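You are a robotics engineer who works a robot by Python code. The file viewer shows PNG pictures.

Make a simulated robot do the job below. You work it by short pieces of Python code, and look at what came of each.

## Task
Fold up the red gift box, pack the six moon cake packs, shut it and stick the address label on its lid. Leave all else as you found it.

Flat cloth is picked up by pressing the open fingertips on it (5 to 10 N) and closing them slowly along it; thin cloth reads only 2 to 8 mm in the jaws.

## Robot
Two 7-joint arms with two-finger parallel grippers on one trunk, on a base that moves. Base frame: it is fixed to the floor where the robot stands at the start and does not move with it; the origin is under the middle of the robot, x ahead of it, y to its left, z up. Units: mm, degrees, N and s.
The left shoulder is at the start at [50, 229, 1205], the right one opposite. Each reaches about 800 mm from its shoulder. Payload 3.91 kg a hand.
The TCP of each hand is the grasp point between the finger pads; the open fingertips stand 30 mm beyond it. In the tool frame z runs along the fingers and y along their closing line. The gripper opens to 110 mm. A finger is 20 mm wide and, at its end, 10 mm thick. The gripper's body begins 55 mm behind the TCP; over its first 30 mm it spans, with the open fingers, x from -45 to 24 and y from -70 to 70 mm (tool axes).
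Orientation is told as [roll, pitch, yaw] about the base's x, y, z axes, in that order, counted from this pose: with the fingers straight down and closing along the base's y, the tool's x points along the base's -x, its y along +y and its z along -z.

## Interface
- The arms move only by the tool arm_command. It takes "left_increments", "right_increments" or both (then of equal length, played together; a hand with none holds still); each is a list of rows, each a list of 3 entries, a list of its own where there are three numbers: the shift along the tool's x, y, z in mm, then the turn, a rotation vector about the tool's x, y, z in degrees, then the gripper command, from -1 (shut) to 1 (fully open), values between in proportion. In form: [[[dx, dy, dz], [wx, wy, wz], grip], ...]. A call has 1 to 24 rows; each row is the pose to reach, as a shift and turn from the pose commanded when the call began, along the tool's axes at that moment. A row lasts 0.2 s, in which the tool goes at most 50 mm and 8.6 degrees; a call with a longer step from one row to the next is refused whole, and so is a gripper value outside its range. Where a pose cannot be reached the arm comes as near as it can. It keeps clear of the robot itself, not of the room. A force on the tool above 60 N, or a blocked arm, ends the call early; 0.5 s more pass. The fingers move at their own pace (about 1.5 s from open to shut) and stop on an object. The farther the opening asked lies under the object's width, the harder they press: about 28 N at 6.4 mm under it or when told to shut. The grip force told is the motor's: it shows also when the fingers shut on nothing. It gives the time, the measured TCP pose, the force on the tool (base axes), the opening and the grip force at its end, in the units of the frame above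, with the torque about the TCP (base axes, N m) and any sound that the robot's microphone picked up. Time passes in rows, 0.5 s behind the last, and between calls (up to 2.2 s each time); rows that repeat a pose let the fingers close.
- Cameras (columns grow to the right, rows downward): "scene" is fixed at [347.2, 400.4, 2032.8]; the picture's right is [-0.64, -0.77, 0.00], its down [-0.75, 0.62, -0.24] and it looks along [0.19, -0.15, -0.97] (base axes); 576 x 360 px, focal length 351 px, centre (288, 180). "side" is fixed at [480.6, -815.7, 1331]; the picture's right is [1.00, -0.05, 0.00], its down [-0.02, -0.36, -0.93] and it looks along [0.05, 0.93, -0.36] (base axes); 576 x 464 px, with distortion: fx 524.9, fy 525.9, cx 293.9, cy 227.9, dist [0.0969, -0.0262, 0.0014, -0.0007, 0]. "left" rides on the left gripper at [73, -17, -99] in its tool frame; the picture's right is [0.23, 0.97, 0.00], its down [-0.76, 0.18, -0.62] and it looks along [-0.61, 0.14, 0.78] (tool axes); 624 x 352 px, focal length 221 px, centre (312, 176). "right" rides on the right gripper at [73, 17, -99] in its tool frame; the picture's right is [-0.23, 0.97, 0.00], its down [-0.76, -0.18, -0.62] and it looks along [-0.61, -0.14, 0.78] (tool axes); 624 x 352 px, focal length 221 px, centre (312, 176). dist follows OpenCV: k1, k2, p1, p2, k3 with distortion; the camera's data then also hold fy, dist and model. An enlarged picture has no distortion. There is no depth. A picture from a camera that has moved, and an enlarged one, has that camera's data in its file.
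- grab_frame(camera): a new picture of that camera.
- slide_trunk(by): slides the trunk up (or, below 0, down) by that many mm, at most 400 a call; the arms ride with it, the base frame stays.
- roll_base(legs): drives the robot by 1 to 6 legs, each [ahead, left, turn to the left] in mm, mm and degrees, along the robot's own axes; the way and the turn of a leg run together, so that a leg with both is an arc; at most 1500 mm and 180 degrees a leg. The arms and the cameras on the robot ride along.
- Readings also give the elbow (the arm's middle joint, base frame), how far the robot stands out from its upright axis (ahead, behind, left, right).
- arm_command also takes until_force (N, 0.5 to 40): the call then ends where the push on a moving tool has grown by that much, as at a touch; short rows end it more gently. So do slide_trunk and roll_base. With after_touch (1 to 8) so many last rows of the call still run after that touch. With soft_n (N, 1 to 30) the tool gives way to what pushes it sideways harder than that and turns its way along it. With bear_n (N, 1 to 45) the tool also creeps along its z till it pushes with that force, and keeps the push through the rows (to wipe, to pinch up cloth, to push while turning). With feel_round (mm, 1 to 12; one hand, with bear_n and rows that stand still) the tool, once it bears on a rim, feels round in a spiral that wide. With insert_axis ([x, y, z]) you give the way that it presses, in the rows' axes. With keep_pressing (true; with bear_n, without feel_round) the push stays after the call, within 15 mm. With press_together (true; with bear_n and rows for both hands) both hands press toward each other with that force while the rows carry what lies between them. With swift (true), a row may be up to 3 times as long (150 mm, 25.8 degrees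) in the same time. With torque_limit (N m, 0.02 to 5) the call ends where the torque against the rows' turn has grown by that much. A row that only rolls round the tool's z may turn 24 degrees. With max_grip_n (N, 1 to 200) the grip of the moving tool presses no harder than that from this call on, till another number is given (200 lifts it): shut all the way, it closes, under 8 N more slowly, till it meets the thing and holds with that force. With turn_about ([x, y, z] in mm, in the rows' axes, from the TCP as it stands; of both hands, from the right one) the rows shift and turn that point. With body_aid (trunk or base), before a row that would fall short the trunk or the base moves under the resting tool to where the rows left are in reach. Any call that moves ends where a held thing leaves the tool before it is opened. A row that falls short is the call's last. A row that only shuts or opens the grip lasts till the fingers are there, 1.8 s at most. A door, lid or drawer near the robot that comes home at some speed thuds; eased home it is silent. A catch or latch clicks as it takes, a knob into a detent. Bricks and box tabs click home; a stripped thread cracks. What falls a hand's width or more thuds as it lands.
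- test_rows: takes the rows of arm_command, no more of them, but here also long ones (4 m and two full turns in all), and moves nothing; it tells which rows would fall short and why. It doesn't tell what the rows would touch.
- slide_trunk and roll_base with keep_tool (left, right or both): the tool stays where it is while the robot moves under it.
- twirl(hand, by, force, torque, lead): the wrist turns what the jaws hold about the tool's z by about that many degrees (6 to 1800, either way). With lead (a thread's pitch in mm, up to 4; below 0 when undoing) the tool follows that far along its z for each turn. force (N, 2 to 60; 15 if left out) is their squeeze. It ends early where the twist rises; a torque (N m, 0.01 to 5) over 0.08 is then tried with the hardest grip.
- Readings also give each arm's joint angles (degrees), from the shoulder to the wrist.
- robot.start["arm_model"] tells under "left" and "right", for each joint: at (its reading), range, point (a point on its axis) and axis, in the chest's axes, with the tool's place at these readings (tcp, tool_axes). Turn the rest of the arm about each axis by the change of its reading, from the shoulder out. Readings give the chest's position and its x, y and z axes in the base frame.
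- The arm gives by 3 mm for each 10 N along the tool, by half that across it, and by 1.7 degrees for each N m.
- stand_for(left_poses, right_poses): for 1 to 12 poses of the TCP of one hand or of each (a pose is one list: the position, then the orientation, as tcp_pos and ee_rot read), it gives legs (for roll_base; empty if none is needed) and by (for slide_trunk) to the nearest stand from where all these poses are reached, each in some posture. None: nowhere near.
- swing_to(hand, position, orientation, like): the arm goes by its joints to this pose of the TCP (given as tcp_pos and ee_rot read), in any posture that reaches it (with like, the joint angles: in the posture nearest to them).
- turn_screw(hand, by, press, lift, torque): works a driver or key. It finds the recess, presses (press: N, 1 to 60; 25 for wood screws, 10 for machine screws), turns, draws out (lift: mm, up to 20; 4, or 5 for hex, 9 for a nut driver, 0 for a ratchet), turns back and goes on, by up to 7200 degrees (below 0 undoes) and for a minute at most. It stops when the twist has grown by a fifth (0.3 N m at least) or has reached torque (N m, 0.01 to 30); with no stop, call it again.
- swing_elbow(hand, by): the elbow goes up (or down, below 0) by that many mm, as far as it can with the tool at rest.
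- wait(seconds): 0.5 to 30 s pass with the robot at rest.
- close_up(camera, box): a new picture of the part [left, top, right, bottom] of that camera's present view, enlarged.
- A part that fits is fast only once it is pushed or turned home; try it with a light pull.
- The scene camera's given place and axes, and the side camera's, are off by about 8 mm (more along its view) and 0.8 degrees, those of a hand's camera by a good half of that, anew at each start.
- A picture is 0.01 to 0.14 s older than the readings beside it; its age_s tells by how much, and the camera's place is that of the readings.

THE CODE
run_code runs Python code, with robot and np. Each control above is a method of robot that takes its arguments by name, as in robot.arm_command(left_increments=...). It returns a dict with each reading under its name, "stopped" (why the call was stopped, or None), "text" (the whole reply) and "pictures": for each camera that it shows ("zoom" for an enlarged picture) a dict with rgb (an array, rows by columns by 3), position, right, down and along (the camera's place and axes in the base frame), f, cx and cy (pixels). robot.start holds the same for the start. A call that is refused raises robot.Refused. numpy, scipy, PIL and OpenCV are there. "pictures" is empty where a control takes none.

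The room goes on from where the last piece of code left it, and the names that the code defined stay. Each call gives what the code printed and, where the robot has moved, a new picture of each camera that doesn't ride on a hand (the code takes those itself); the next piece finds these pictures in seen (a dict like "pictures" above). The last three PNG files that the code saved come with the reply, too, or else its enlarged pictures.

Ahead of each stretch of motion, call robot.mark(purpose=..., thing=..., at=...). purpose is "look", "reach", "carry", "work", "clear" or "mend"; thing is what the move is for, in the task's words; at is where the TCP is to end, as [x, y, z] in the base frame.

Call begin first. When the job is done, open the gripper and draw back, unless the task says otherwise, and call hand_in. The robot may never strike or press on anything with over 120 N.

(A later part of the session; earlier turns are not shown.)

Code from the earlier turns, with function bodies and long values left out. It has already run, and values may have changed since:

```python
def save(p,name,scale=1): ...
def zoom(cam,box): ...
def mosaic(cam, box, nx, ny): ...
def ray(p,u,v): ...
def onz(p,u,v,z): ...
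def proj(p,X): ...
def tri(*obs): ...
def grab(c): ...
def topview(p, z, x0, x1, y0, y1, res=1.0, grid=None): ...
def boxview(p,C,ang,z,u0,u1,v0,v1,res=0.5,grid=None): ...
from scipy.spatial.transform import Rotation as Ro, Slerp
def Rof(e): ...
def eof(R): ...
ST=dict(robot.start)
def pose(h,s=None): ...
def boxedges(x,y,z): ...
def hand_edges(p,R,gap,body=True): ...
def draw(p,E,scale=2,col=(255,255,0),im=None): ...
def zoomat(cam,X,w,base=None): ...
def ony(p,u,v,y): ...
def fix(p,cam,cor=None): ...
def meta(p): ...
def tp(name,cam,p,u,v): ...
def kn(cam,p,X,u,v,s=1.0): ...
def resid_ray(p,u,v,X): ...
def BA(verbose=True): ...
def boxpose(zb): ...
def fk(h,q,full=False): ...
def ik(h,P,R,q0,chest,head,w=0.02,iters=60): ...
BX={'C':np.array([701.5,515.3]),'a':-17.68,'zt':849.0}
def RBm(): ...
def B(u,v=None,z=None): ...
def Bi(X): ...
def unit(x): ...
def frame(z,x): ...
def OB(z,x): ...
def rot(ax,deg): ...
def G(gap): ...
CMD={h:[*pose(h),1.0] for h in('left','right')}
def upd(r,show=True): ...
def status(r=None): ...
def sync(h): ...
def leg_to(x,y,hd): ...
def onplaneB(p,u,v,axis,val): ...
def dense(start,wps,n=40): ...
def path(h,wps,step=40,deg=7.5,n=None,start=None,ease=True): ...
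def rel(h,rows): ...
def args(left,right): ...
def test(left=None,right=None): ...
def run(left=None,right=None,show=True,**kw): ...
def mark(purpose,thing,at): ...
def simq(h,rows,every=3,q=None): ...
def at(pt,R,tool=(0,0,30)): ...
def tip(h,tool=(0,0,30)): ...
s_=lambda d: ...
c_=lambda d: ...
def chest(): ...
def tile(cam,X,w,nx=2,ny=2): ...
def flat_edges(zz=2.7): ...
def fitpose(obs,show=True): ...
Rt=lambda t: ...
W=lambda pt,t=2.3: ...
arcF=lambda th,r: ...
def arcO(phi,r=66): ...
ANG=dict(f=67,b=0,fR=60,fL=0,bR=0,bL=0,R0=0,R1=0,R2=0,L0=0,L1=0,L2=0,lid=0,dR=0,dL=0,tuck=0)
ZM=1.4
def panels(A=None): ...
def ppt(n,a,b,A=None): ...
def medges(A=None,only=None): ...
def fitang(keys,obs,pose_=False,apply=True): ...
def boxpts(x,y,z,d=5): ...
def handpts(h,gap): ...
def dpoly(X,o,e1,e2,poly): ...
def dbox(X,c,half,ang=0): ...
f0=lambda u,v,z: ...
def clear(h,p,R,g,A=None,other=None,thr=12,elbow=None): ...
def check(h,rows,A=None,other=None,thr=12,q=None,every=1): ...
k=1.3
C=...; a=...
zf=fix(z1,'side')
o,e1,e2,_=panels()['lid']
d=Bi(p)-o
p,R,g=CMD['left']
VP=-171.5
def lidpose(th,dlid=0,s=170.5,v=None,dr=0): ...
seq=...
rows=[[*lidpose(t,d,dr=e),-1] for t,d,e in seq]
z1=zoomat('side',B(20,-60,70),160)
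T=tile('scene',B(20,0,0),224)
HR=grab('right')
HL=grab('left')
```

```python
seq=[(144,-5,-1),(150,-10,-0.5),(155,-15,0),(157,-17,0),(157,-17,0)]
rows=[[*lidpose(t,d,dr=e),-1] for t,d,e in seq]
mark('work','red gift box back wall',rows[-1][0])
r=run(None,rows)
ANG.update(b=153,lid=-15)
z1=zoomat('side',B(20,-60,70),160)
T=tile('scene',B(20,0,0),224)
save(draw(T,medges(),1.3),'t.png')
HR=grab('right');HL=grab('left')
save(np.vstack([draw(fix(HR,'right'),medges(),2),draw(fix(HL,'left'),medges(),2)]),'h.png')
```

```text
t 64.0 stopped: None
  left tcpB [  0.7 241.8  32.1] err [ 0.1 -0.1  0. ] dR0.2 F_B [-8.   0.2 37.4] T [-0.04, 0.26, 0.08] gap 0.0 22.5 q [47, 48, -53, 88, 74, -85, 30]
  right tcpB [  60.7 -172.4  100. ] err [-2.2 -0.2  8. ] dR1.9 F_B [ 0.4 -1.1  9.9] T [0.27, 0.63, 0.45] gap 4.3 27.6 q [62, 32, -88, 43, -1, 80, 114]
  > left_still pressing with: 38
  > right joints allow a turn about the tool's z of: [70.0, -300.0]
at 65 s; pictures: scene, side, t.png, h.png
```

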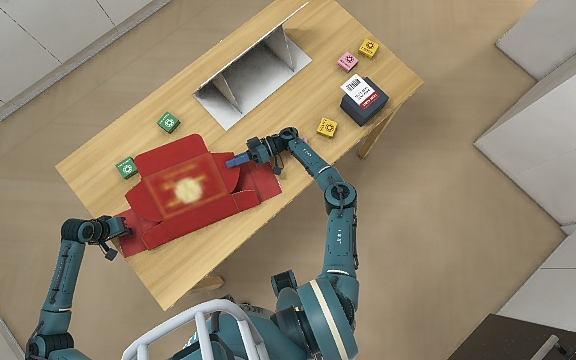

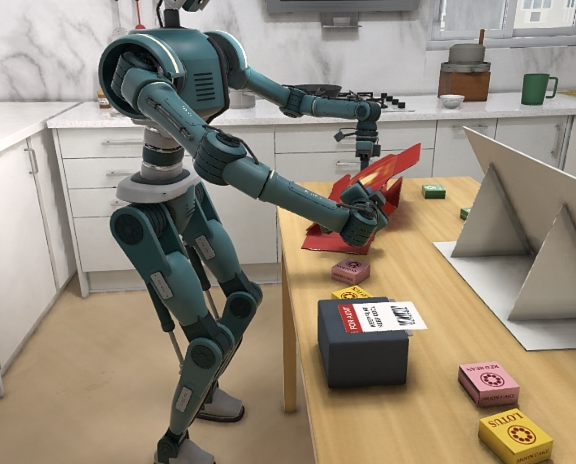

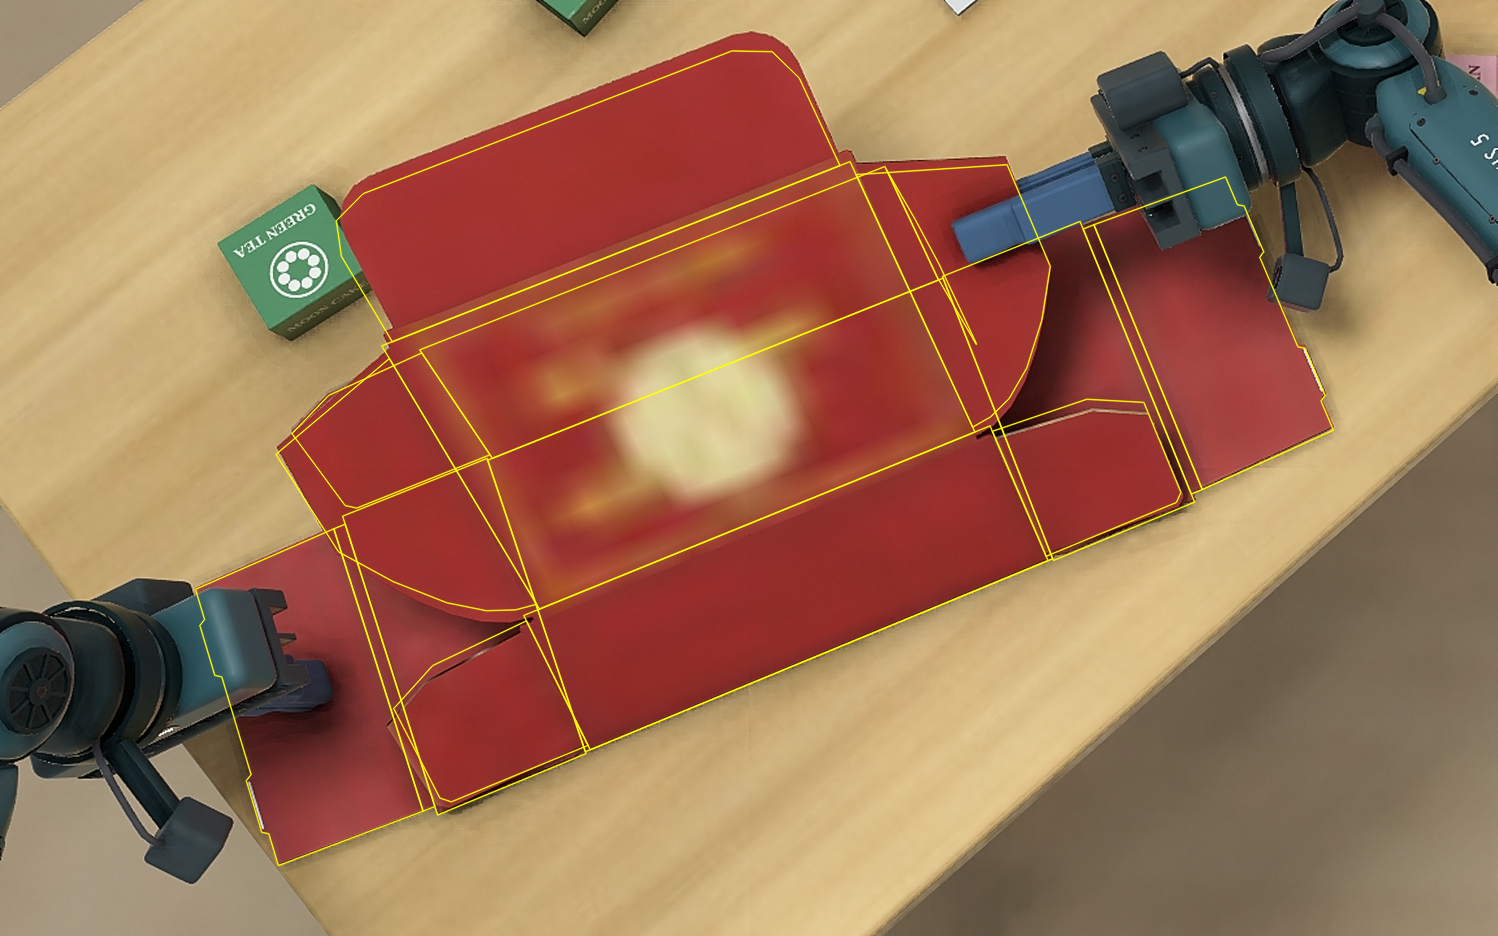

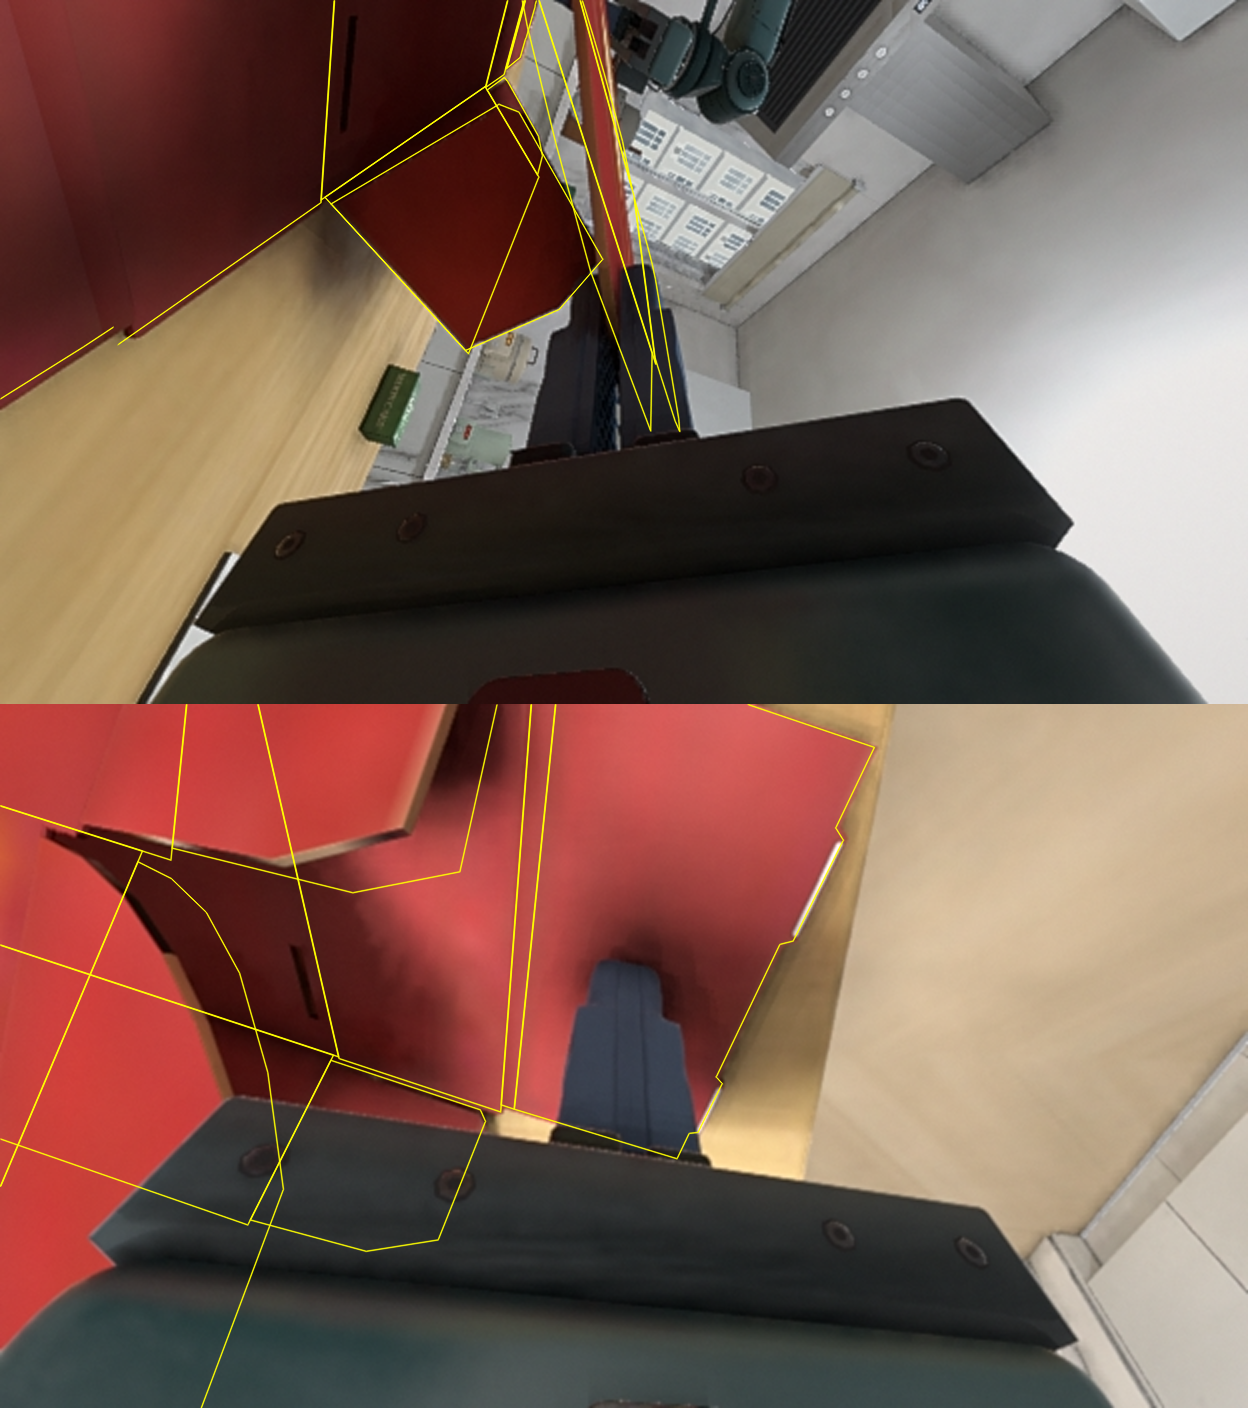

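```python
seq=[(150,-10,0),(141,-3,0),(133,-1,0),(125,-1,0),(117,-1,0),(109,-1,0),(101,-1,0),(94,-2,0),(87,-3.5,0),(81,-6,0),(76,-9,0),(71,-12,0),(67,-14,0),(64,-14,0),(64,-14,0),(64,-14,0)]
rows=[[*lidpose(t,d,dr=e),-1] for t,d,e in seq]
mark('work','red gift box back wall',rows[-1][0])
r=run(None,rows)
ANG.update(b=64,lid=-14)
p,R,_=CMD['right']
rows=[[p,R,G(36)]]+[[p-R[:,2]*d,R,G(36)] for d in(10,32,52)]
mark('clear','red gift box lid',rows[-1][0])
r=run(None,rows)
z1=zoomat('side',B(-60,-60,90),200)
save(draw(fix(z1,'side'),medges(),2),'z.png')
T=tile('scene',B(-20,0,0),224)
save(draw(T,medges(),1.3),'t.png')
```

```text
t 68.1 stopped: None
  left tcpB [  0.9 241.9  32.1] err [ 0.3 -0.1  0. ] dR0.2 F_B [-7.7  1.2 36.4] T [-0.0, 0.28, 0.05] gap 0.0 21.5 q [47, 48, -52, 88, 74, -85, 30]
  right tcpB [-176.2 -173.2  143.9] err [-2.9 -0.9  1.9] dR0.6 F_B [-2.2  0.4  0. ] T [0.02, 0.35, 0.18] gap 2.2 27.8 q [37, 73, -73, 116, -7, 49, 19]
  > left_mean force: [-7.61, 2.43, 37.23]
  > left_still pressing with: 38
  > right_mean force: [-2.0, 0.6, -0.56]
  > right joints allow a turn about the tool's z of: [170.0, -240.0]
t 70.7 stopped: None
  left tcpB [  0.9 241.9  32. ] err [ 0.3 -0.1 -0.1] dR0.3 F_B [-8.8 -0.  38.6] T [0.01, 0.3, 0.01] gap 0.0 21.7 q [47, 48, -52, 88, 74, -85, 30]
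  right tcpB [-173.4 -223.3  142.6] err [0.3 0.2 0.6] dR0.4 F_B [-0.4 -0.   0.5] T [0.0, 0.02, 0.04] gap 36.5 0.1 q [35, 78, -71, 111, -5, 59, 16]
  > left_still pressing with: 38
  > right joints allow a turn about the tool's z of: [160.0, -240.0]
at 71 s; pictures: scene, side, z.png, t.png
```

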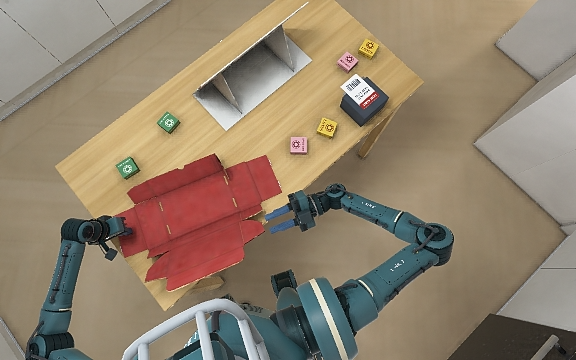

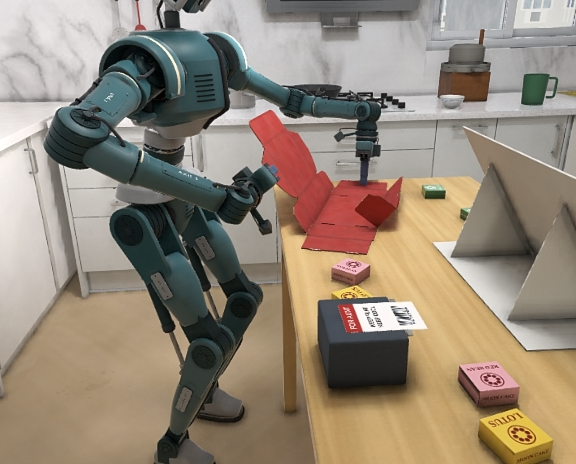

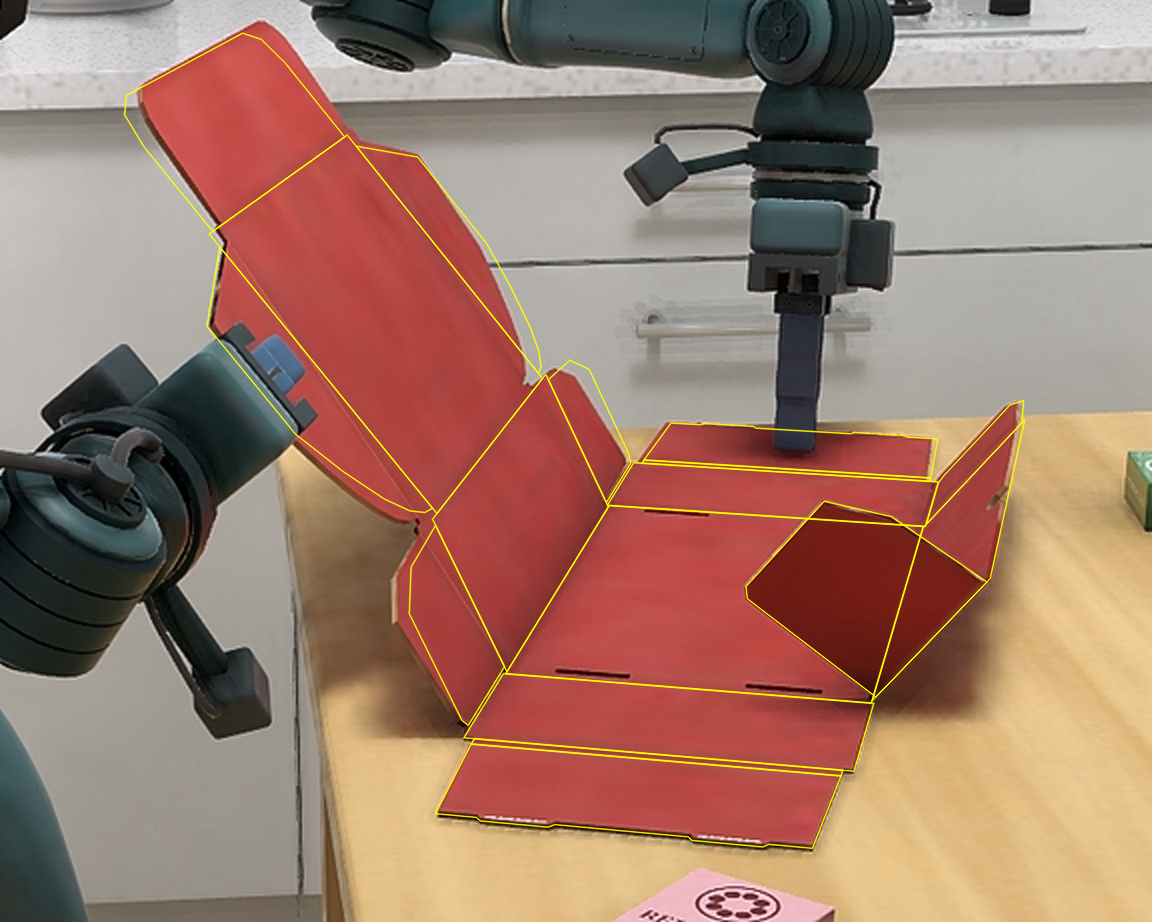

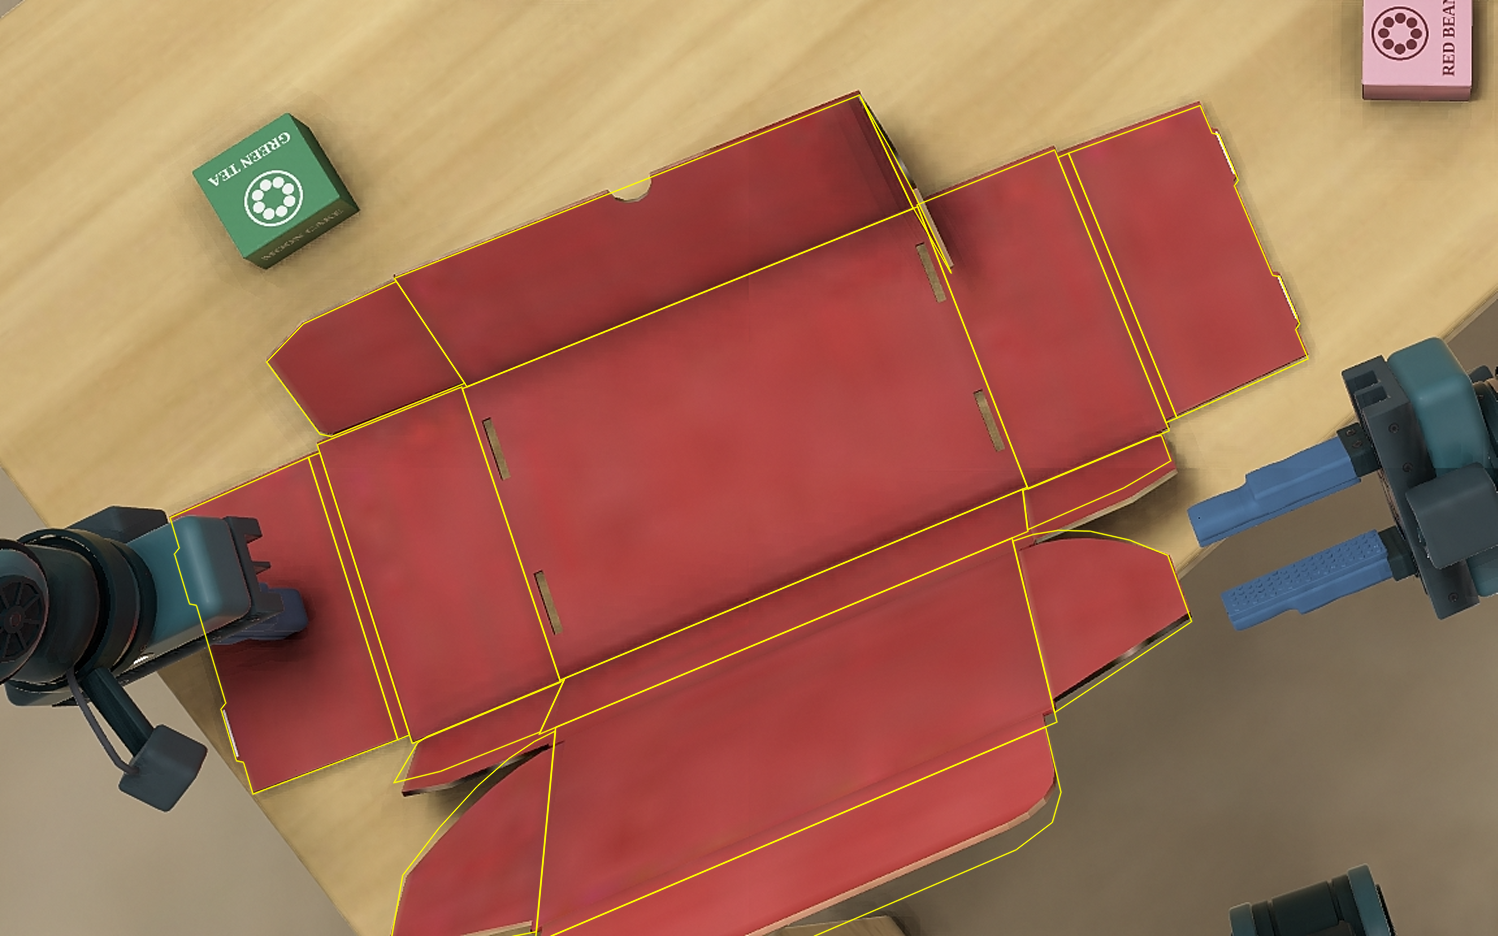

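```python
zf=fix(z1,'side');k=1.3
fitang(['b','lid'],[(zf,418/2,524/2,'b',-121,75.5),(zf,222/2,243/2,'lid',-113,155),(zf,394/2,580/2,'bR',74.5,57),(T,1176/k,472/k,'bR',74.5,57),(T,403/k,793/k,'bL',74.5,57),(T,1055/k,711/k,'lid',-113,155)])
def earframe(n,psi,wall):
    "origin, along, up, outer normal of an ear in box coords"
    o,e1,e2,_=panels({n:psi,n[0]:wall})[n]
    o2,f1,_,_=panels({n:psi+90,n[0]:wall})[n]
    return o,e1,e2,-f1
def touch(h,R,g,pt,nrm,parts=('tip+','tip-'),tool=(0,0,27)):
    "TCP so that the finger tips just touch the plane through pt (normal nrm, toward the finger) near pt"
    X=np.vstack([handpts(h,(g+1)*55)[k] for k in parts])@R.T
    X=X[((X@R)[:,2])>22]
    nw=RBm()@nrm;d=X@nw;w=np.exp(-(d-d.min())/1.0);c=(X*w[:,None]).sum(0)/w.sum()
    return B(pt)-c-nw*(d.min()-c@nw)
Re=OB([-s_(14),s_(30),-c_(30)],[0,-1,0])
wp=[];As=[]
for psi,wall,s,hh in((-9,56,64,22),(5,57,62,22),(25,58,61,21),(45,59,60,19),(65,60,60,17),(85,60,60,15),(105,60,60,14),(125,60,60,13),(143,60,60,12),(158,60,60,12),(168,60,60,12)):
    o,e1,e2,n=earframe('bR',psi,wall)
    wp.append([touch('right',Re,-1,o+s*e1+hh*e2+1.4*n,n),Re,-1]);As.append({'bR':psi,'b':wall})
for w,A in zip(wp,As): print(A,np.round(Bi(w[0]+w[1]@[0,0,30])),clear('right',*w,A,thr=10)[:6])
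```

```text
{'b': 59.7, 'lid': -6.2} pose [] res [ 1.5  7.5 15.7  1.9  2.4  2. ]
{'bR': -9, 'b': 56} [-114. -187.    7.] [(-1.3, 'tip-', 'bR'), (-1.2, 'tip+', 'bR'), (-0.7, 'shank+', 'bR'), (-0.5, 'tip-', 'table'), (2.2, 'tip+', 'table'), (5.9, 'shank-', 'bR')]
{'bR': 5, 'b': 57} [-101. -188.   15.] [(-1.4, 'tip+', 'bR'), (-1.4, 'tip-', 'bR'), (-1.1, 'shank+', 'bR'), (2.6, 'shank-', 'bR'), (7.7, 'tip-', 'table')]
{'bR': 25, 'b': 58} [ -82. -183.   25.] [(-1.3, 'tip-', 'bR'), (-1.0, 'tip+', 'bR'), (-0.4, 'shank+', 'bR'), (0.1, 'shank-', 'bR')]
{'bR': 45, 'b': 59} [ -65. -172.   33.] [(-1.3, 'tip-', 'bR'), (0.7, 'shank-', 'bR'), (1.7, 'shank+', 'bR'), (2.6, 'tip+', 'bR')]
{'bR': 65, 'b': 60} [ -51. -156.   39.] [(-0.0, 'tip-', 'bR'), (3.0, 'tip+', 'bR'), (6.4, 'shank-', 'bR'), (7.0, 'shank+', 'bR')]
{'bR': 85, 'b': 60} [ -39. -137.   39.] [(-0.0, 'tip-', 'bR'), (0.6, 'tip+', 'bR')]
{'bR': 105, 'b': 60} [ -31. -116.   36.] [(-0.0, 'tip+', 'bR'), (1.8, 'tip-', 'bR')]
{'bR': 125, 'b': 60} [-35. -97.  31.] [(-0.0, 'tip+', 'bR'), (4.0, 'tip-', 'bR')]
{'bR': 143, 'b': 60} [-44. -81.  25.] [(0.0, 'tip+', 'bR'), (5.6, 'tip-', 'bR')]
{'bR': 158, 'b': 60} [-55. -66.  21.] [(0.0, 'tip+', 'bR'), (6.5, 'tip-', 'bR')]
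{'bR': 168, 'b': 60} [-63. -58.  19.] [(0.0, 'tip+', 'bR'), (6.8, 'tip-', 'bR'), (8.9, 'tip-', 'base')]
at 71 s; pictures: none, as the robot has not moved
```

```python
fitang(['b','lid'],[(zf,418/2,524/2,'b',-121,75.5),(zf,394/2,580/2,'bR',49,69.5),(T,1176/k,472/k,'bR',74.5,57),(T,403/k,793/k,'bL',74.5,57),(T,1055/k,711/k,'lid',-113,155)])
def contact(h,p,R,g,panel,A,dirB,parts=('tip+','tip-','shank+','shank-'),far=40):
    H=handpts(h,(g+1)*55);X=np.vstack([H[k] for k in parts])@R.T;pp=panels(A)[panel];d=RBm()@unit(dirB)
    for t in np.arange(far,-25,-0.5):
        if dpoly(Bi(X+p+d*t),*pp).min()<=0: return p+d*t
    return p
wp=[];As=[]
for psi,wall,s,hh in((-8,56,62,28),(5,57,62,27),(25,58,61,24),(45,59,60,21),(65,60,60,18),(85,60,60,15),(105,60,60,14),(125,60,60,13),(143,60,60,12),(158,60,60,12),(168,60,60,12)):
    o,e1,e2,n=earframe('bR',psi,wall);A={'bR':psi,'b':wall}
    p=touch('right',Re,-1,o+s*e1+hh*e2+1.4*n,n);nh=unit([n[0],n[1],0])
    wp.append([contact('right',p,Re,-1,'bR',A,nh),Re,-1]);As.append(A)
for w,A in zip(wp,As): print(A,np.round(Bi(w[0]+w[1]@[0,0,30])),clear('right',*w,A,thr=14)[:6])
Rm=Slerp([0,1],Ro.from_matrix([CMD['right'][1],Re]))
app=path('right',[[B(-165,-250,112),Rm(.45).as_matrix(),G(10)],[wp[0][0]+RBm()@[-8,-22,22],Re,-1],wp[0]],step=30,deg=8)
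q=check('right',app,thr=12);print(len(app))
rows=app+path('right',wp[1:],start=wp[0],step=16)
test(None,rows);simq('right',rows,6)
```

```text
{'b': 57.5, 'lid': -2.2} pose [] res [1.6 2.3 0.3 1.2 1.3]
{'bR': -8, 'b': 56} [-146. -181.   13.] [(-0.3, 'shank-', 'bR'), (5.2, 'tip-', 'table'), (9.2, 'tip+', 'table'), (9.6, 'tip-', 'bR'), (13.7, 'shank+', 'bR')]
{'bR': 5, 'b': 57} [-126. -191.   19.] [(-0.1, 'shank-', 'bR'), (6.0, 'tip-', 'bR'), (10.5, 'shank+', 'bR'), (11.9, 'tip-', 'table'), (12.8, 'tip+', 'bR')]
{'bR': 25, 'b': 58} [ -89. -186.   28.] [(-0.2, 'tip-', 'bR'), (0.8, 'shank-', 'bR'), (2.6, 'shank+', 'bR'), (3.6, 'tip+', 'bR')]
{'bR': 45, 'b': 59} [ -67. -173.   35.] [(-0.2, 'tip-', 'bR'), (1.8, 'shank-', 'bR'), (3.1, 'shank+', 'bR'), (4.0, 'tip+', 'bR')]
{'bR': 65, 'b': 60} [ -52. -156.   39.] [(-0.0, 'tip-', 'bR'), (3.0, 'tip+', 'bR'), (6.4, 'shank-', 'bR'), (7.0, 'shank+', 'bR')]
{'bR': 85, 'b': 60} [ -39. -137.   39.] [(-0.0, 'tip-', 'bR'), (0.6, 'tip+', 'bR'), (11.9, 'shank+', 'bR'), (11.9, 'shank-', 'bR')]
{'bR': 105, 'b': 60} [ -31. -116.   36.] [(-0.0, 'tip+', 'bR'), (1.8, 'tip-', 'bR')]
{'bR': 125, 'b': 60} [-35. -97.  31.] [(-0.0, 'tip+', 'bR'), (4.0, 'tip-', 'bR'), (11.4, 'body', 'fR')]
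{'bR': 143, 'b': 60} [-45. -81.  25.] [(-0.5, 'tip+', 'bR'), (5.1, 'tip-', 'bR'), (11.8, 'body', 'fR')]
{'bR': 158, 'b': 60} [-56. -66.  21.] [(-0.4, 'tip+', 'bR'), (6.0, 'tip-', 'bR'), (10.8, 'tip-', 'base'), (13.5, 'tip+', 'base'), (13.6, 'tip-', 'table')]
{'bR': 168, 'b': 60} [-63. -57.  19.] [(-0.4, 'tip+', 'bR'), (6.4, 'tip-', 'bR'), (8.9, 'tip-', 'base'), (11.2, 'tip+', 'b'), (11.6, 'tip+', 'base'), (11.7, 'tip-', 'table')]
r 11 [-139. -195.   38.]  [(5.2, 'tip-', 'table'), (6.4, 'shank-', 'bR'), (9.2, 'tip+', 'table')]
12
test(27): every row is in reach
0 tcp [-170.7 -233.   136.6] q [38, 81, -72, 112, -9, 56, 25] e 0.0 0.0 elb [-400. -556.  303.] wr [-174. -422.  157.]
6 tcp [-159.8 -241.3   90.9] q [53, 78, -76, 117, -58, 53, 99] e 0.0 0.0 elb [-378. -553.  308.] wr [-147. -382.  218.]
12 tcp [-126.4 -203.5   42.3] q [61, 58, -82, 107, -77, 68, 134] e 0.0 0.0 elb [-286. -506.  268.] wr [ -82. -296.  202.]
18 tcp [ -45.5 -172.1   64.6] q [67, 44, -80, 89, -74, 75, 132] e 0.0 0.0 elb [-228. -457.  265.] wr [  -1. -264.  225.]
24 tcp [-41.8 -89.6  48.3] q [67, 32, -83, 85, -78, 70, 139] e 0.0 0.0 elb [-194. -405.  250.] wr [   3. -182.  208.]
26 tcp [-56.  -72.1  44.4] q [66, 32, -84, 88, -80, 68, 142] e 0.0 0.0 elb [-193. -400.  246.] wr [ -11. -164.  204.]
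at 71 s; pictures: scene, side
```

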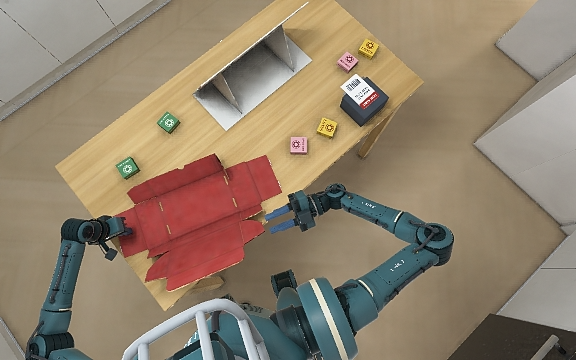

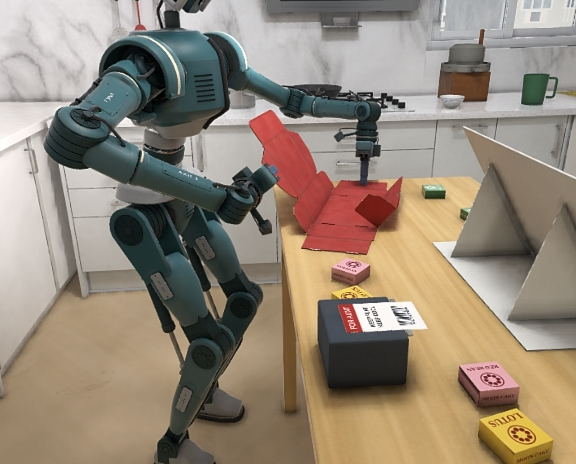

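```python
wp=[];As=[]
for psi,wall,s,hh in((-8,56,54,38),(5,58,54,35),(25,61,53,29),(45,62,53,24),(65,61,54,19),(85,60,55,16),(105,60,56,14),(125,60,57,13),(143,60,57,12),(158,60,57,12),(168,60,57,12)):
    o,e1,e2,n=earframe('bR',psi,wall);A={'bR':psi,'b':wall}
    p=touch('right',Re,-1,o+s*e1+hh*e2+1.4*n,n);nh=unit([n[0],n[1],0])
    wp.append([contact('right',p,Re,-1,'bR',A,nh),Re,-1]);As.append(A)
for w,A in zip(wp,As): print(A,np.round(Bi(w[0]+w[1]@[0,0,30])),[c for c in clear('right',*w,A,thr=12) if c[2]!='bR'][:6])
app=path('right',[[B(-168,-252,112),Rm(.45).as_matrix(),G(10)],[wp[0][0]+RBm()@[-8,-22,22],Re,-1],wp[0]],step=30,deg=8)
q=check('right',app[:-1],thr=12)
mark('reach','red gift box right back ear',app[-1][0])
r=run(None,app,show=False)
rows=path('right',wp[1:],step=16)
mark('work','red gift box right back ear',rows[-1][0])
r=run(None,rows)
z1=zoomat('side',B(-40,-60,50),140);HR=grab('right')
ANG.update(bR=168,b=60)
save(np.vstack([draw(fix(z1,'side'),medges(),2),draw(fix(HR,'right'),medges(),1152/624)]),'z.png')
T=tile('scene',B(-20,0,0),160)
save(draw(T,medges(),1.3),'t.png')
```

```text
{'bR': -8, 'b': 56} [-147. -173.   21.] []
{'bR': 5, 'b': 58} [-131. -183.   26.] []
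{'bR': 25, 'b': 61} [-101. -183.   30.] []
{'bR': 45, 'b': 62} [ -74. -171.   34.] []
{'bR': 65, 'b': 61} [ -56. -153.   37.] []
{'bR': 85, 'b': 60} [ -44. -136.   38.] []
{'bR': 105, 'b': 60} [ -35. -117.   34.] []
{'bR': 125, 'b': 60} [-37. -98.  30.] []
{'bR': 143, 'b': 60} [-46. -83.  24.] []
{'bR': 158, 'b': 60} [-57. -69.  20.] [(10.3, 'tip-', 'base')]
{'bR': 168, 'b': 60} [-64. -60.  19.] [(8.6, 'tip-', 'base'), (10.6, 'tip+', 'b'), (11.3, 'tip+', 'base'), (11.4, 'tip-', 'table')]
t 77.4 stopped: None
  left tcpB [  1.  241.8  32.1] err [ 0.4 -0.2  0. ] dR0.3 F_B [-7.7  0.1 37.7] T [-0.01, 0.31, -0.03] gap 0.0 22.0 q [47, 48, -52, 88, 74, -85, 30]
  right tcpB [-57.4 -75.1  45.1] err [-0.8  0.1  1. ] dR0.2 F_B [0.3 0.1 0.6] T [-0.04, -0.0, 0.0] gap 0.0 19.9 q [67, 32, -85, 89, -79, 68, 142]
  > left_still pressing with: 38
  > right joints allow a turn about the tool's z of: [30.0, -310.0]
at 77 s; pictures: scene, side, z.png, t.png
```

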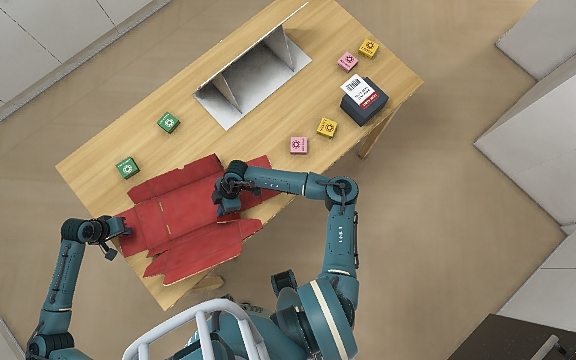

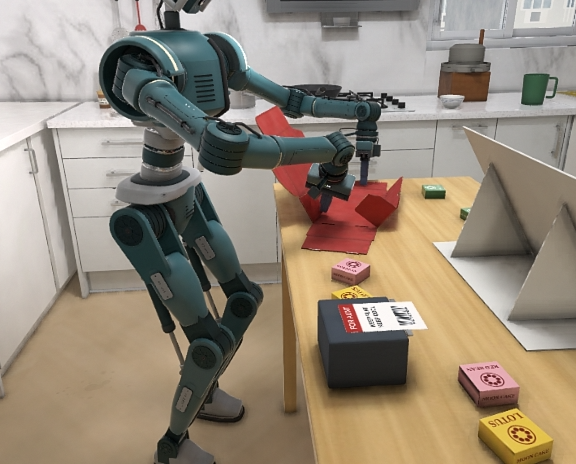

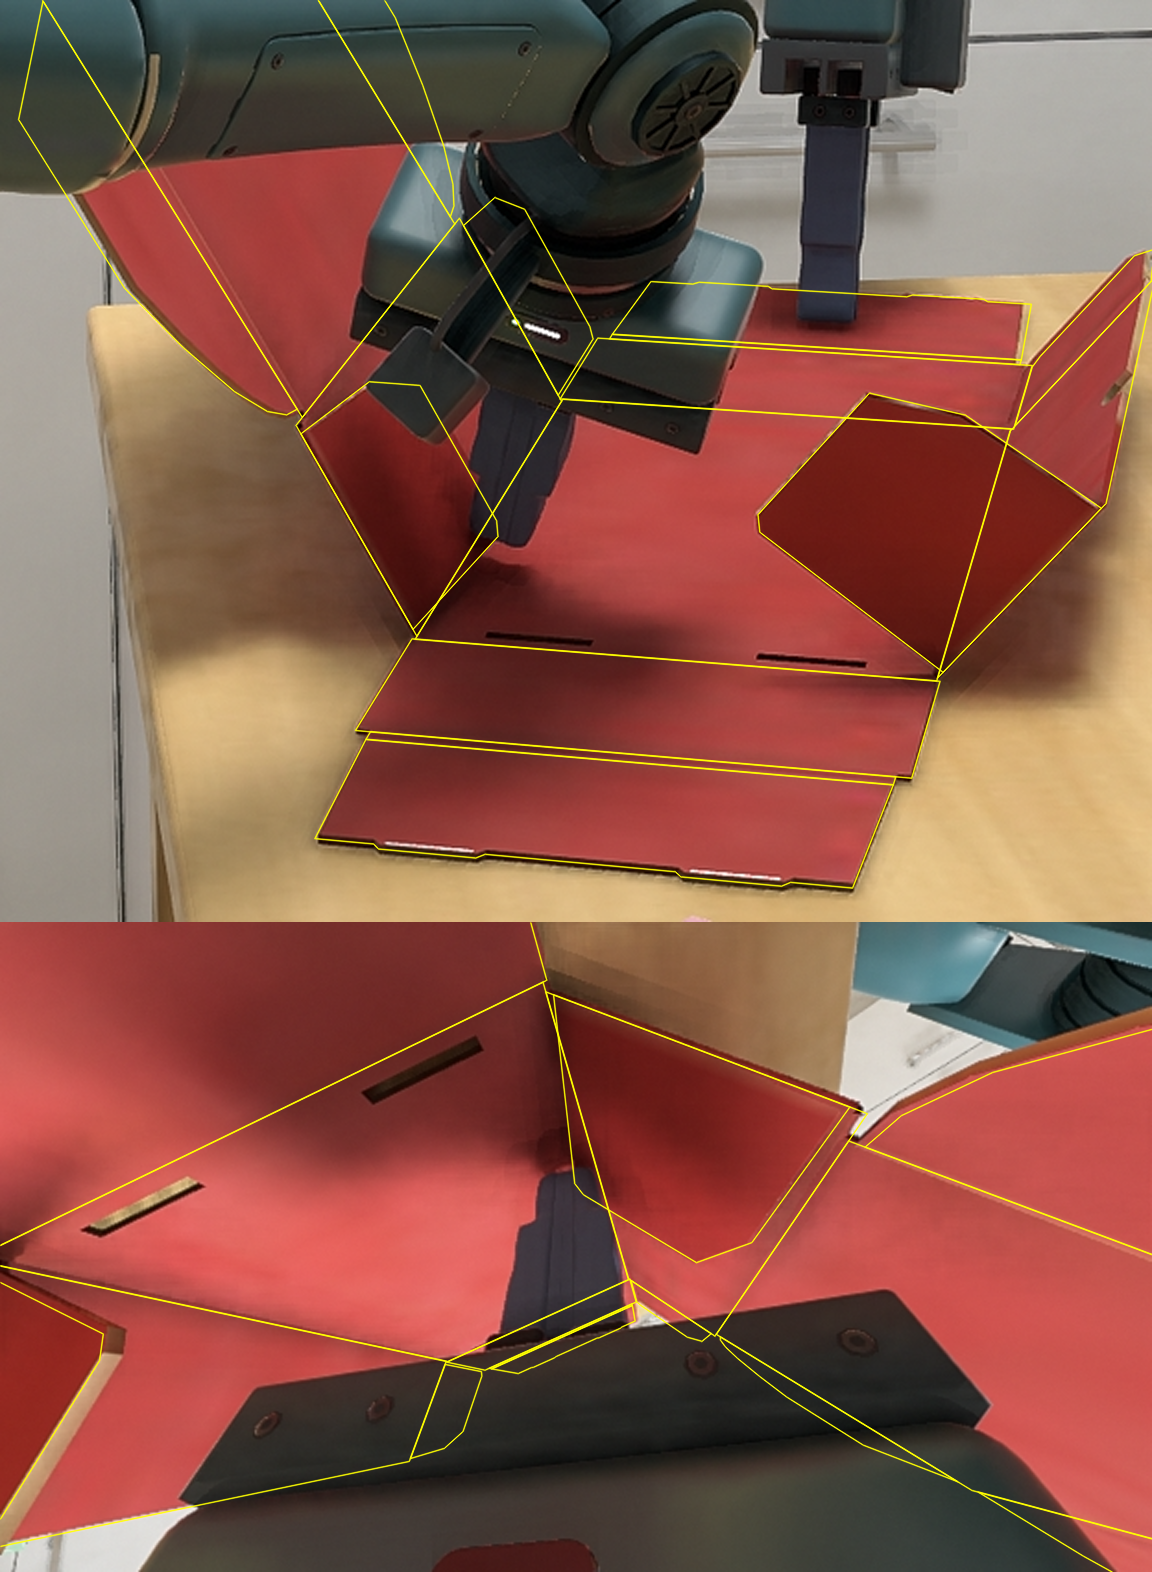

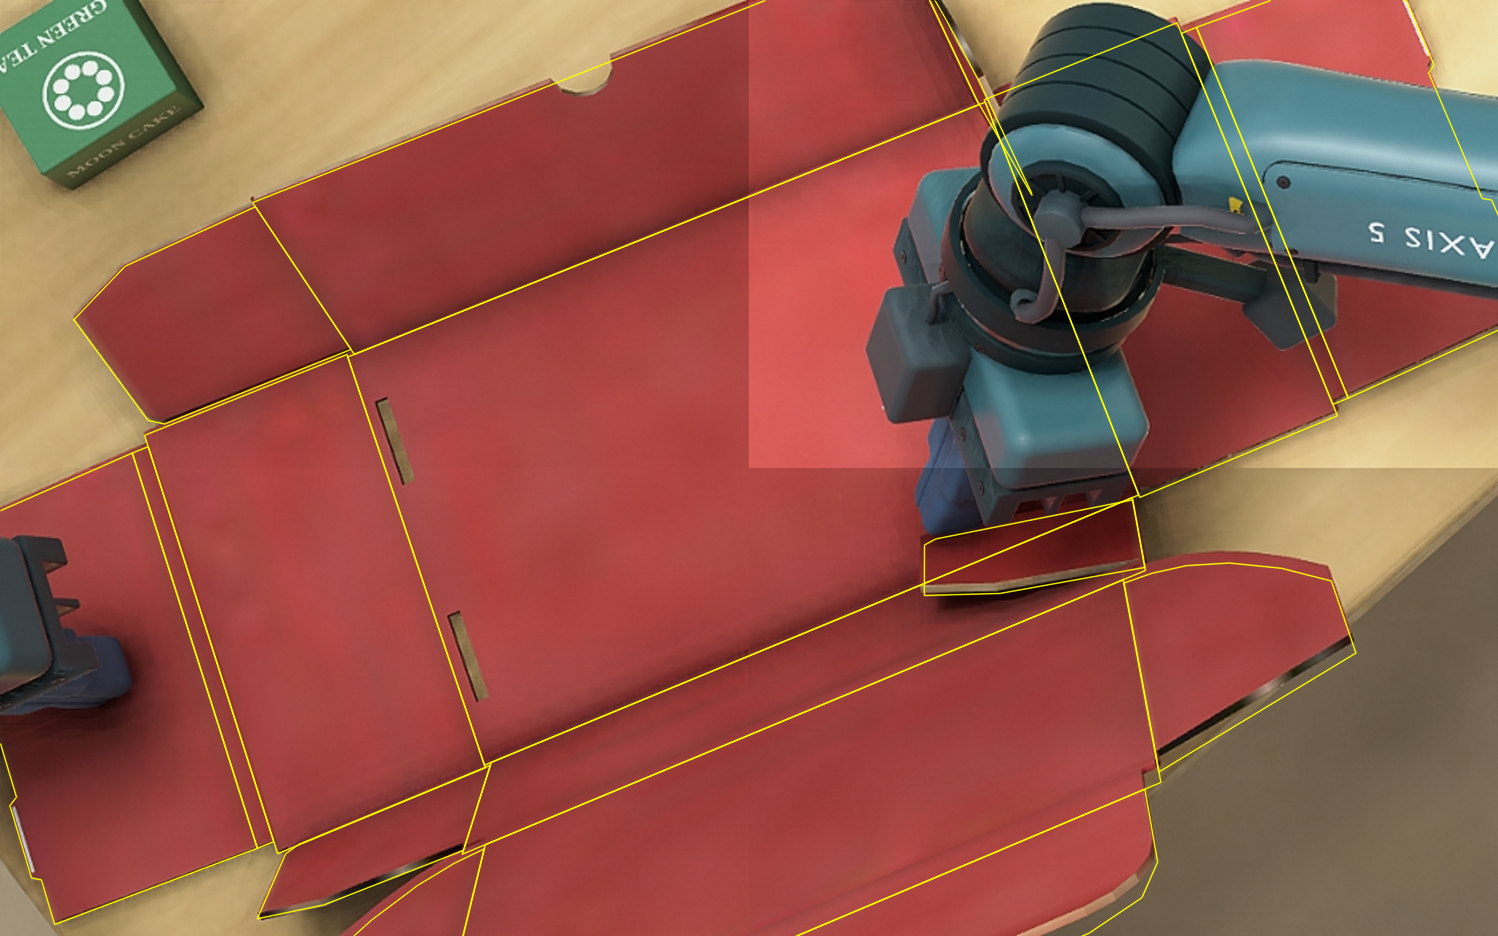

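```python
RQ=OB([0,s_(6),-c_(6)],[0,-1,0])
Rm=Slerp([0,1],Ro.from_matrix([Re,RQ]))
def wpt(pt,R,g): return [at(pt,R),R,g]
rows=path('right',[wpt([-56,-70,22],Re,-1),wpt([-45,-84,28],Re,-1),wpt([-36,-100,38],Re,-1),wpt([-32,-120,52],Rm(.1).as_matrix(),-1),wpt([-26,-138,76],Rm(.35).as_matrix(),-1),wpt([-12,-138,108],Rm(.75).as_matrix(),G(10)),wpt([4,-128,116],RQ,G(92))],step=20,deg=7)
ANG.update(bR=86,b=59)
check('right',rows[5:],thr=8)
mark('reach','red gift box right ears',rows[-1][0])
r=run(None,rows+[rows[-1]]*2)
z1=zoomat('side',B(0,-100,50),120);HR=grab('right')
save(np.vstack([draw(fix(z1,'side'),medges(),2),draw(fix(HR,'right'),medges(),1152/624)]),'z.png')
```

```text
t 80.5 stopped: None
  left tcpB [  1.1 241.9  32. ] err [ 0.5 -0.2 -0.1] dR0.3 F_B [-7.1 -0.1 37.5] T [-0.0, 0.27, -0.03] gap 0.0 21.8 q [47, 48, -52, 88, 74, -85, 30]
  right tcpB [   5.3 -131.3  146.2] err [ 1.2 -0.5  0.4] dR0.3 F_B [-1.   0.5 -0.7] T [-0.04, 0.01, -0.01] gap 92.6 0.2 q [86, 31, -88, 90, -90, 85, 148]
  > left_mean force: [-7.52, 2.98, 37.35]
  > left_still pressing with: 38
  > right_mean force: [-0.14, -0.05, 0.16]
  > right joints allow a turn about the tool's z of: [20.0, -320.0]
at 81 s; pictures: scene, side, z.png
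```

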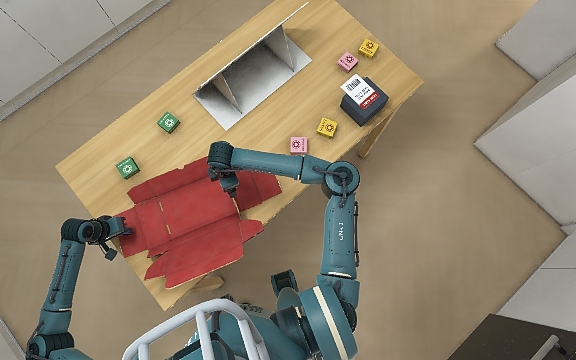

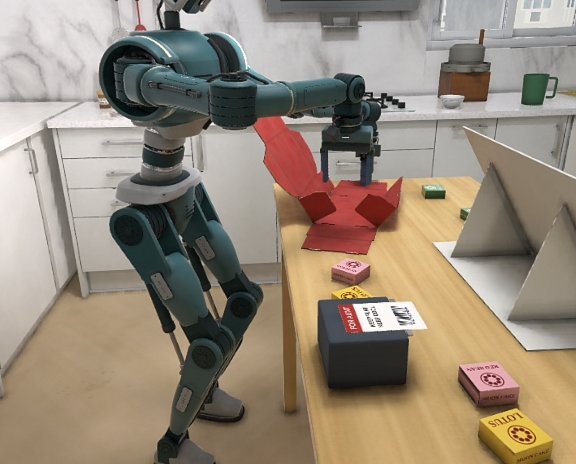

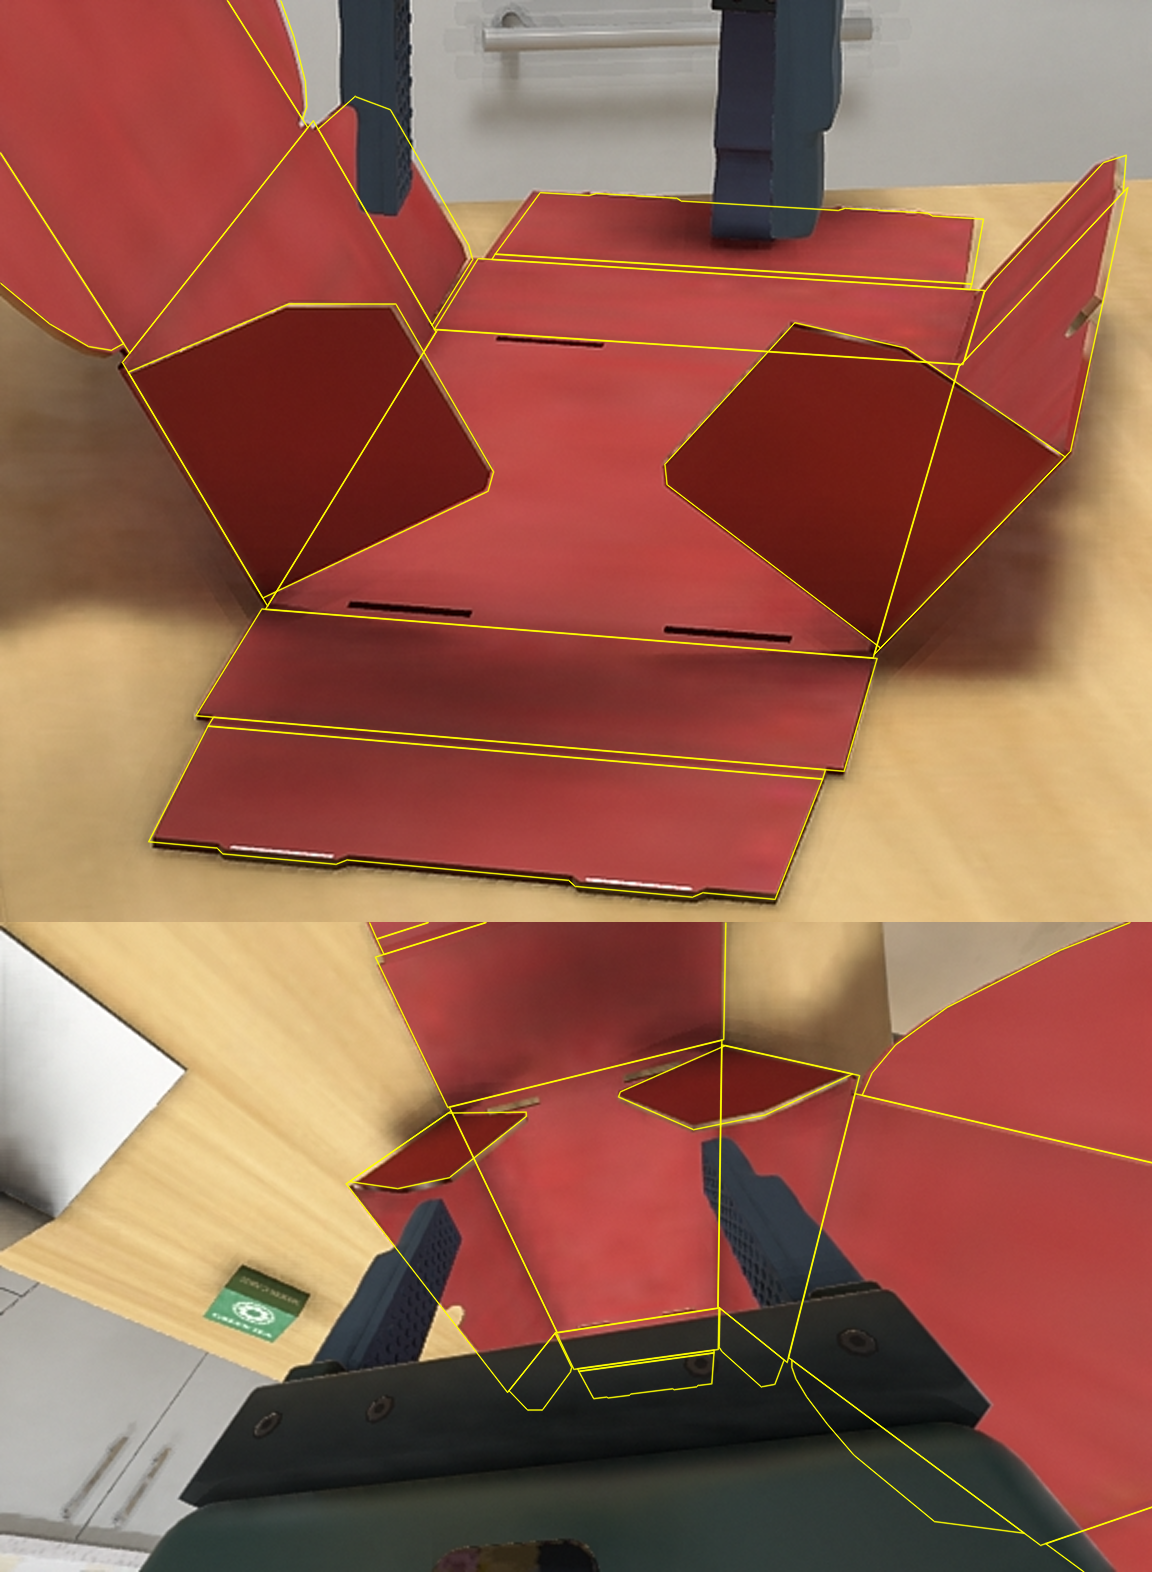

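```python
def qpt(t,psi):
    c=ppt('fR',74.5,57,{'f':90-t,'fR':psi});m=ppt('fR',66.5,60.8,{'f':90-t,'fR':psi})
    w=np.clip((t-20)/6,0,1)
    return w*(c[0]-2.5)+(1-w)*(m[0]-9.5), w*c[1]+(1-w)*m[1], max(c[2],m[2])
seq=[]
for tf,tb,psi,dz in((38,31,84.5,10),(38,31,84.5,1),(35,31,85,-1.5),(31,31,86,-2),(27,27,89,-2),(23,23,93,-2),(19,19,98,-2),(15,15,103,-2),(11,11,108,-2),(7.5,7.5,113,-2),(4,4,117,-2),(1,1,119,-2)):
    uf,v,zf_=qpt(tf,psi);ub,_,zb_=qpt(tb,psi)
    seq.append(([(uf-ub)/2,v,max(zf_,zb_)+dz],uf+ub,{'f':90-tf,'b':90-tb,'fR':psi,'bR':psi}))
    print(np.round(seq[-1][0],1),round(uf+ub,1))
gaps=[seq[0][1]]+[s[1] for s in seq]
rows=[wpt(s[0],RQ,G(gp)) for s,gp in zip(seq,gaps)]+[wpt(seq[-1][0],RQ,G(gaps[-1]))]*2
As=[s[2] for s in seq]+[seq[-1][2]]*2
for w,A in zip(rows,As):
    q,e,er,pts=ik('right',w[0],w[1],ST['right_joint angles'],*chest())
    print([c for c in clear('right',*w,A,thr=25,elbow=pts[3]) if c[2] not in('bR','fR')][:4],round(q[6]))
test(None,rows)
```

```text
[   5.4 -128.1  102. ] 96.4
[   5.4 -128.1   93. ] 96.4
[   3.1 -127.5   89.2] 91.6
[   0.  -126.2   86.5] 85.3
[   0.  -122.3   84. ] 73.0
[   0.  -117.3   81.3] 63.4
[   0.  -111.7   78.3] 55.1
[   0.  -106.    74.9] 46.3
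[   0.  -100.5   71.2] 39.0
[  0.  -95.   67.7] 34.5
[  0.  -90.8  64.2] 30.3
[  0.  -88.8  61.2] 25.8
[] 148
[] 148
[] 148
[] 149
[] 149
[] 150
[] 150
[] 151
[] 151
[] 151
[] 152
[] 152
[] 152
[] 152
test(14): every row is in reach
at 81 s; pictures: scene, side
```

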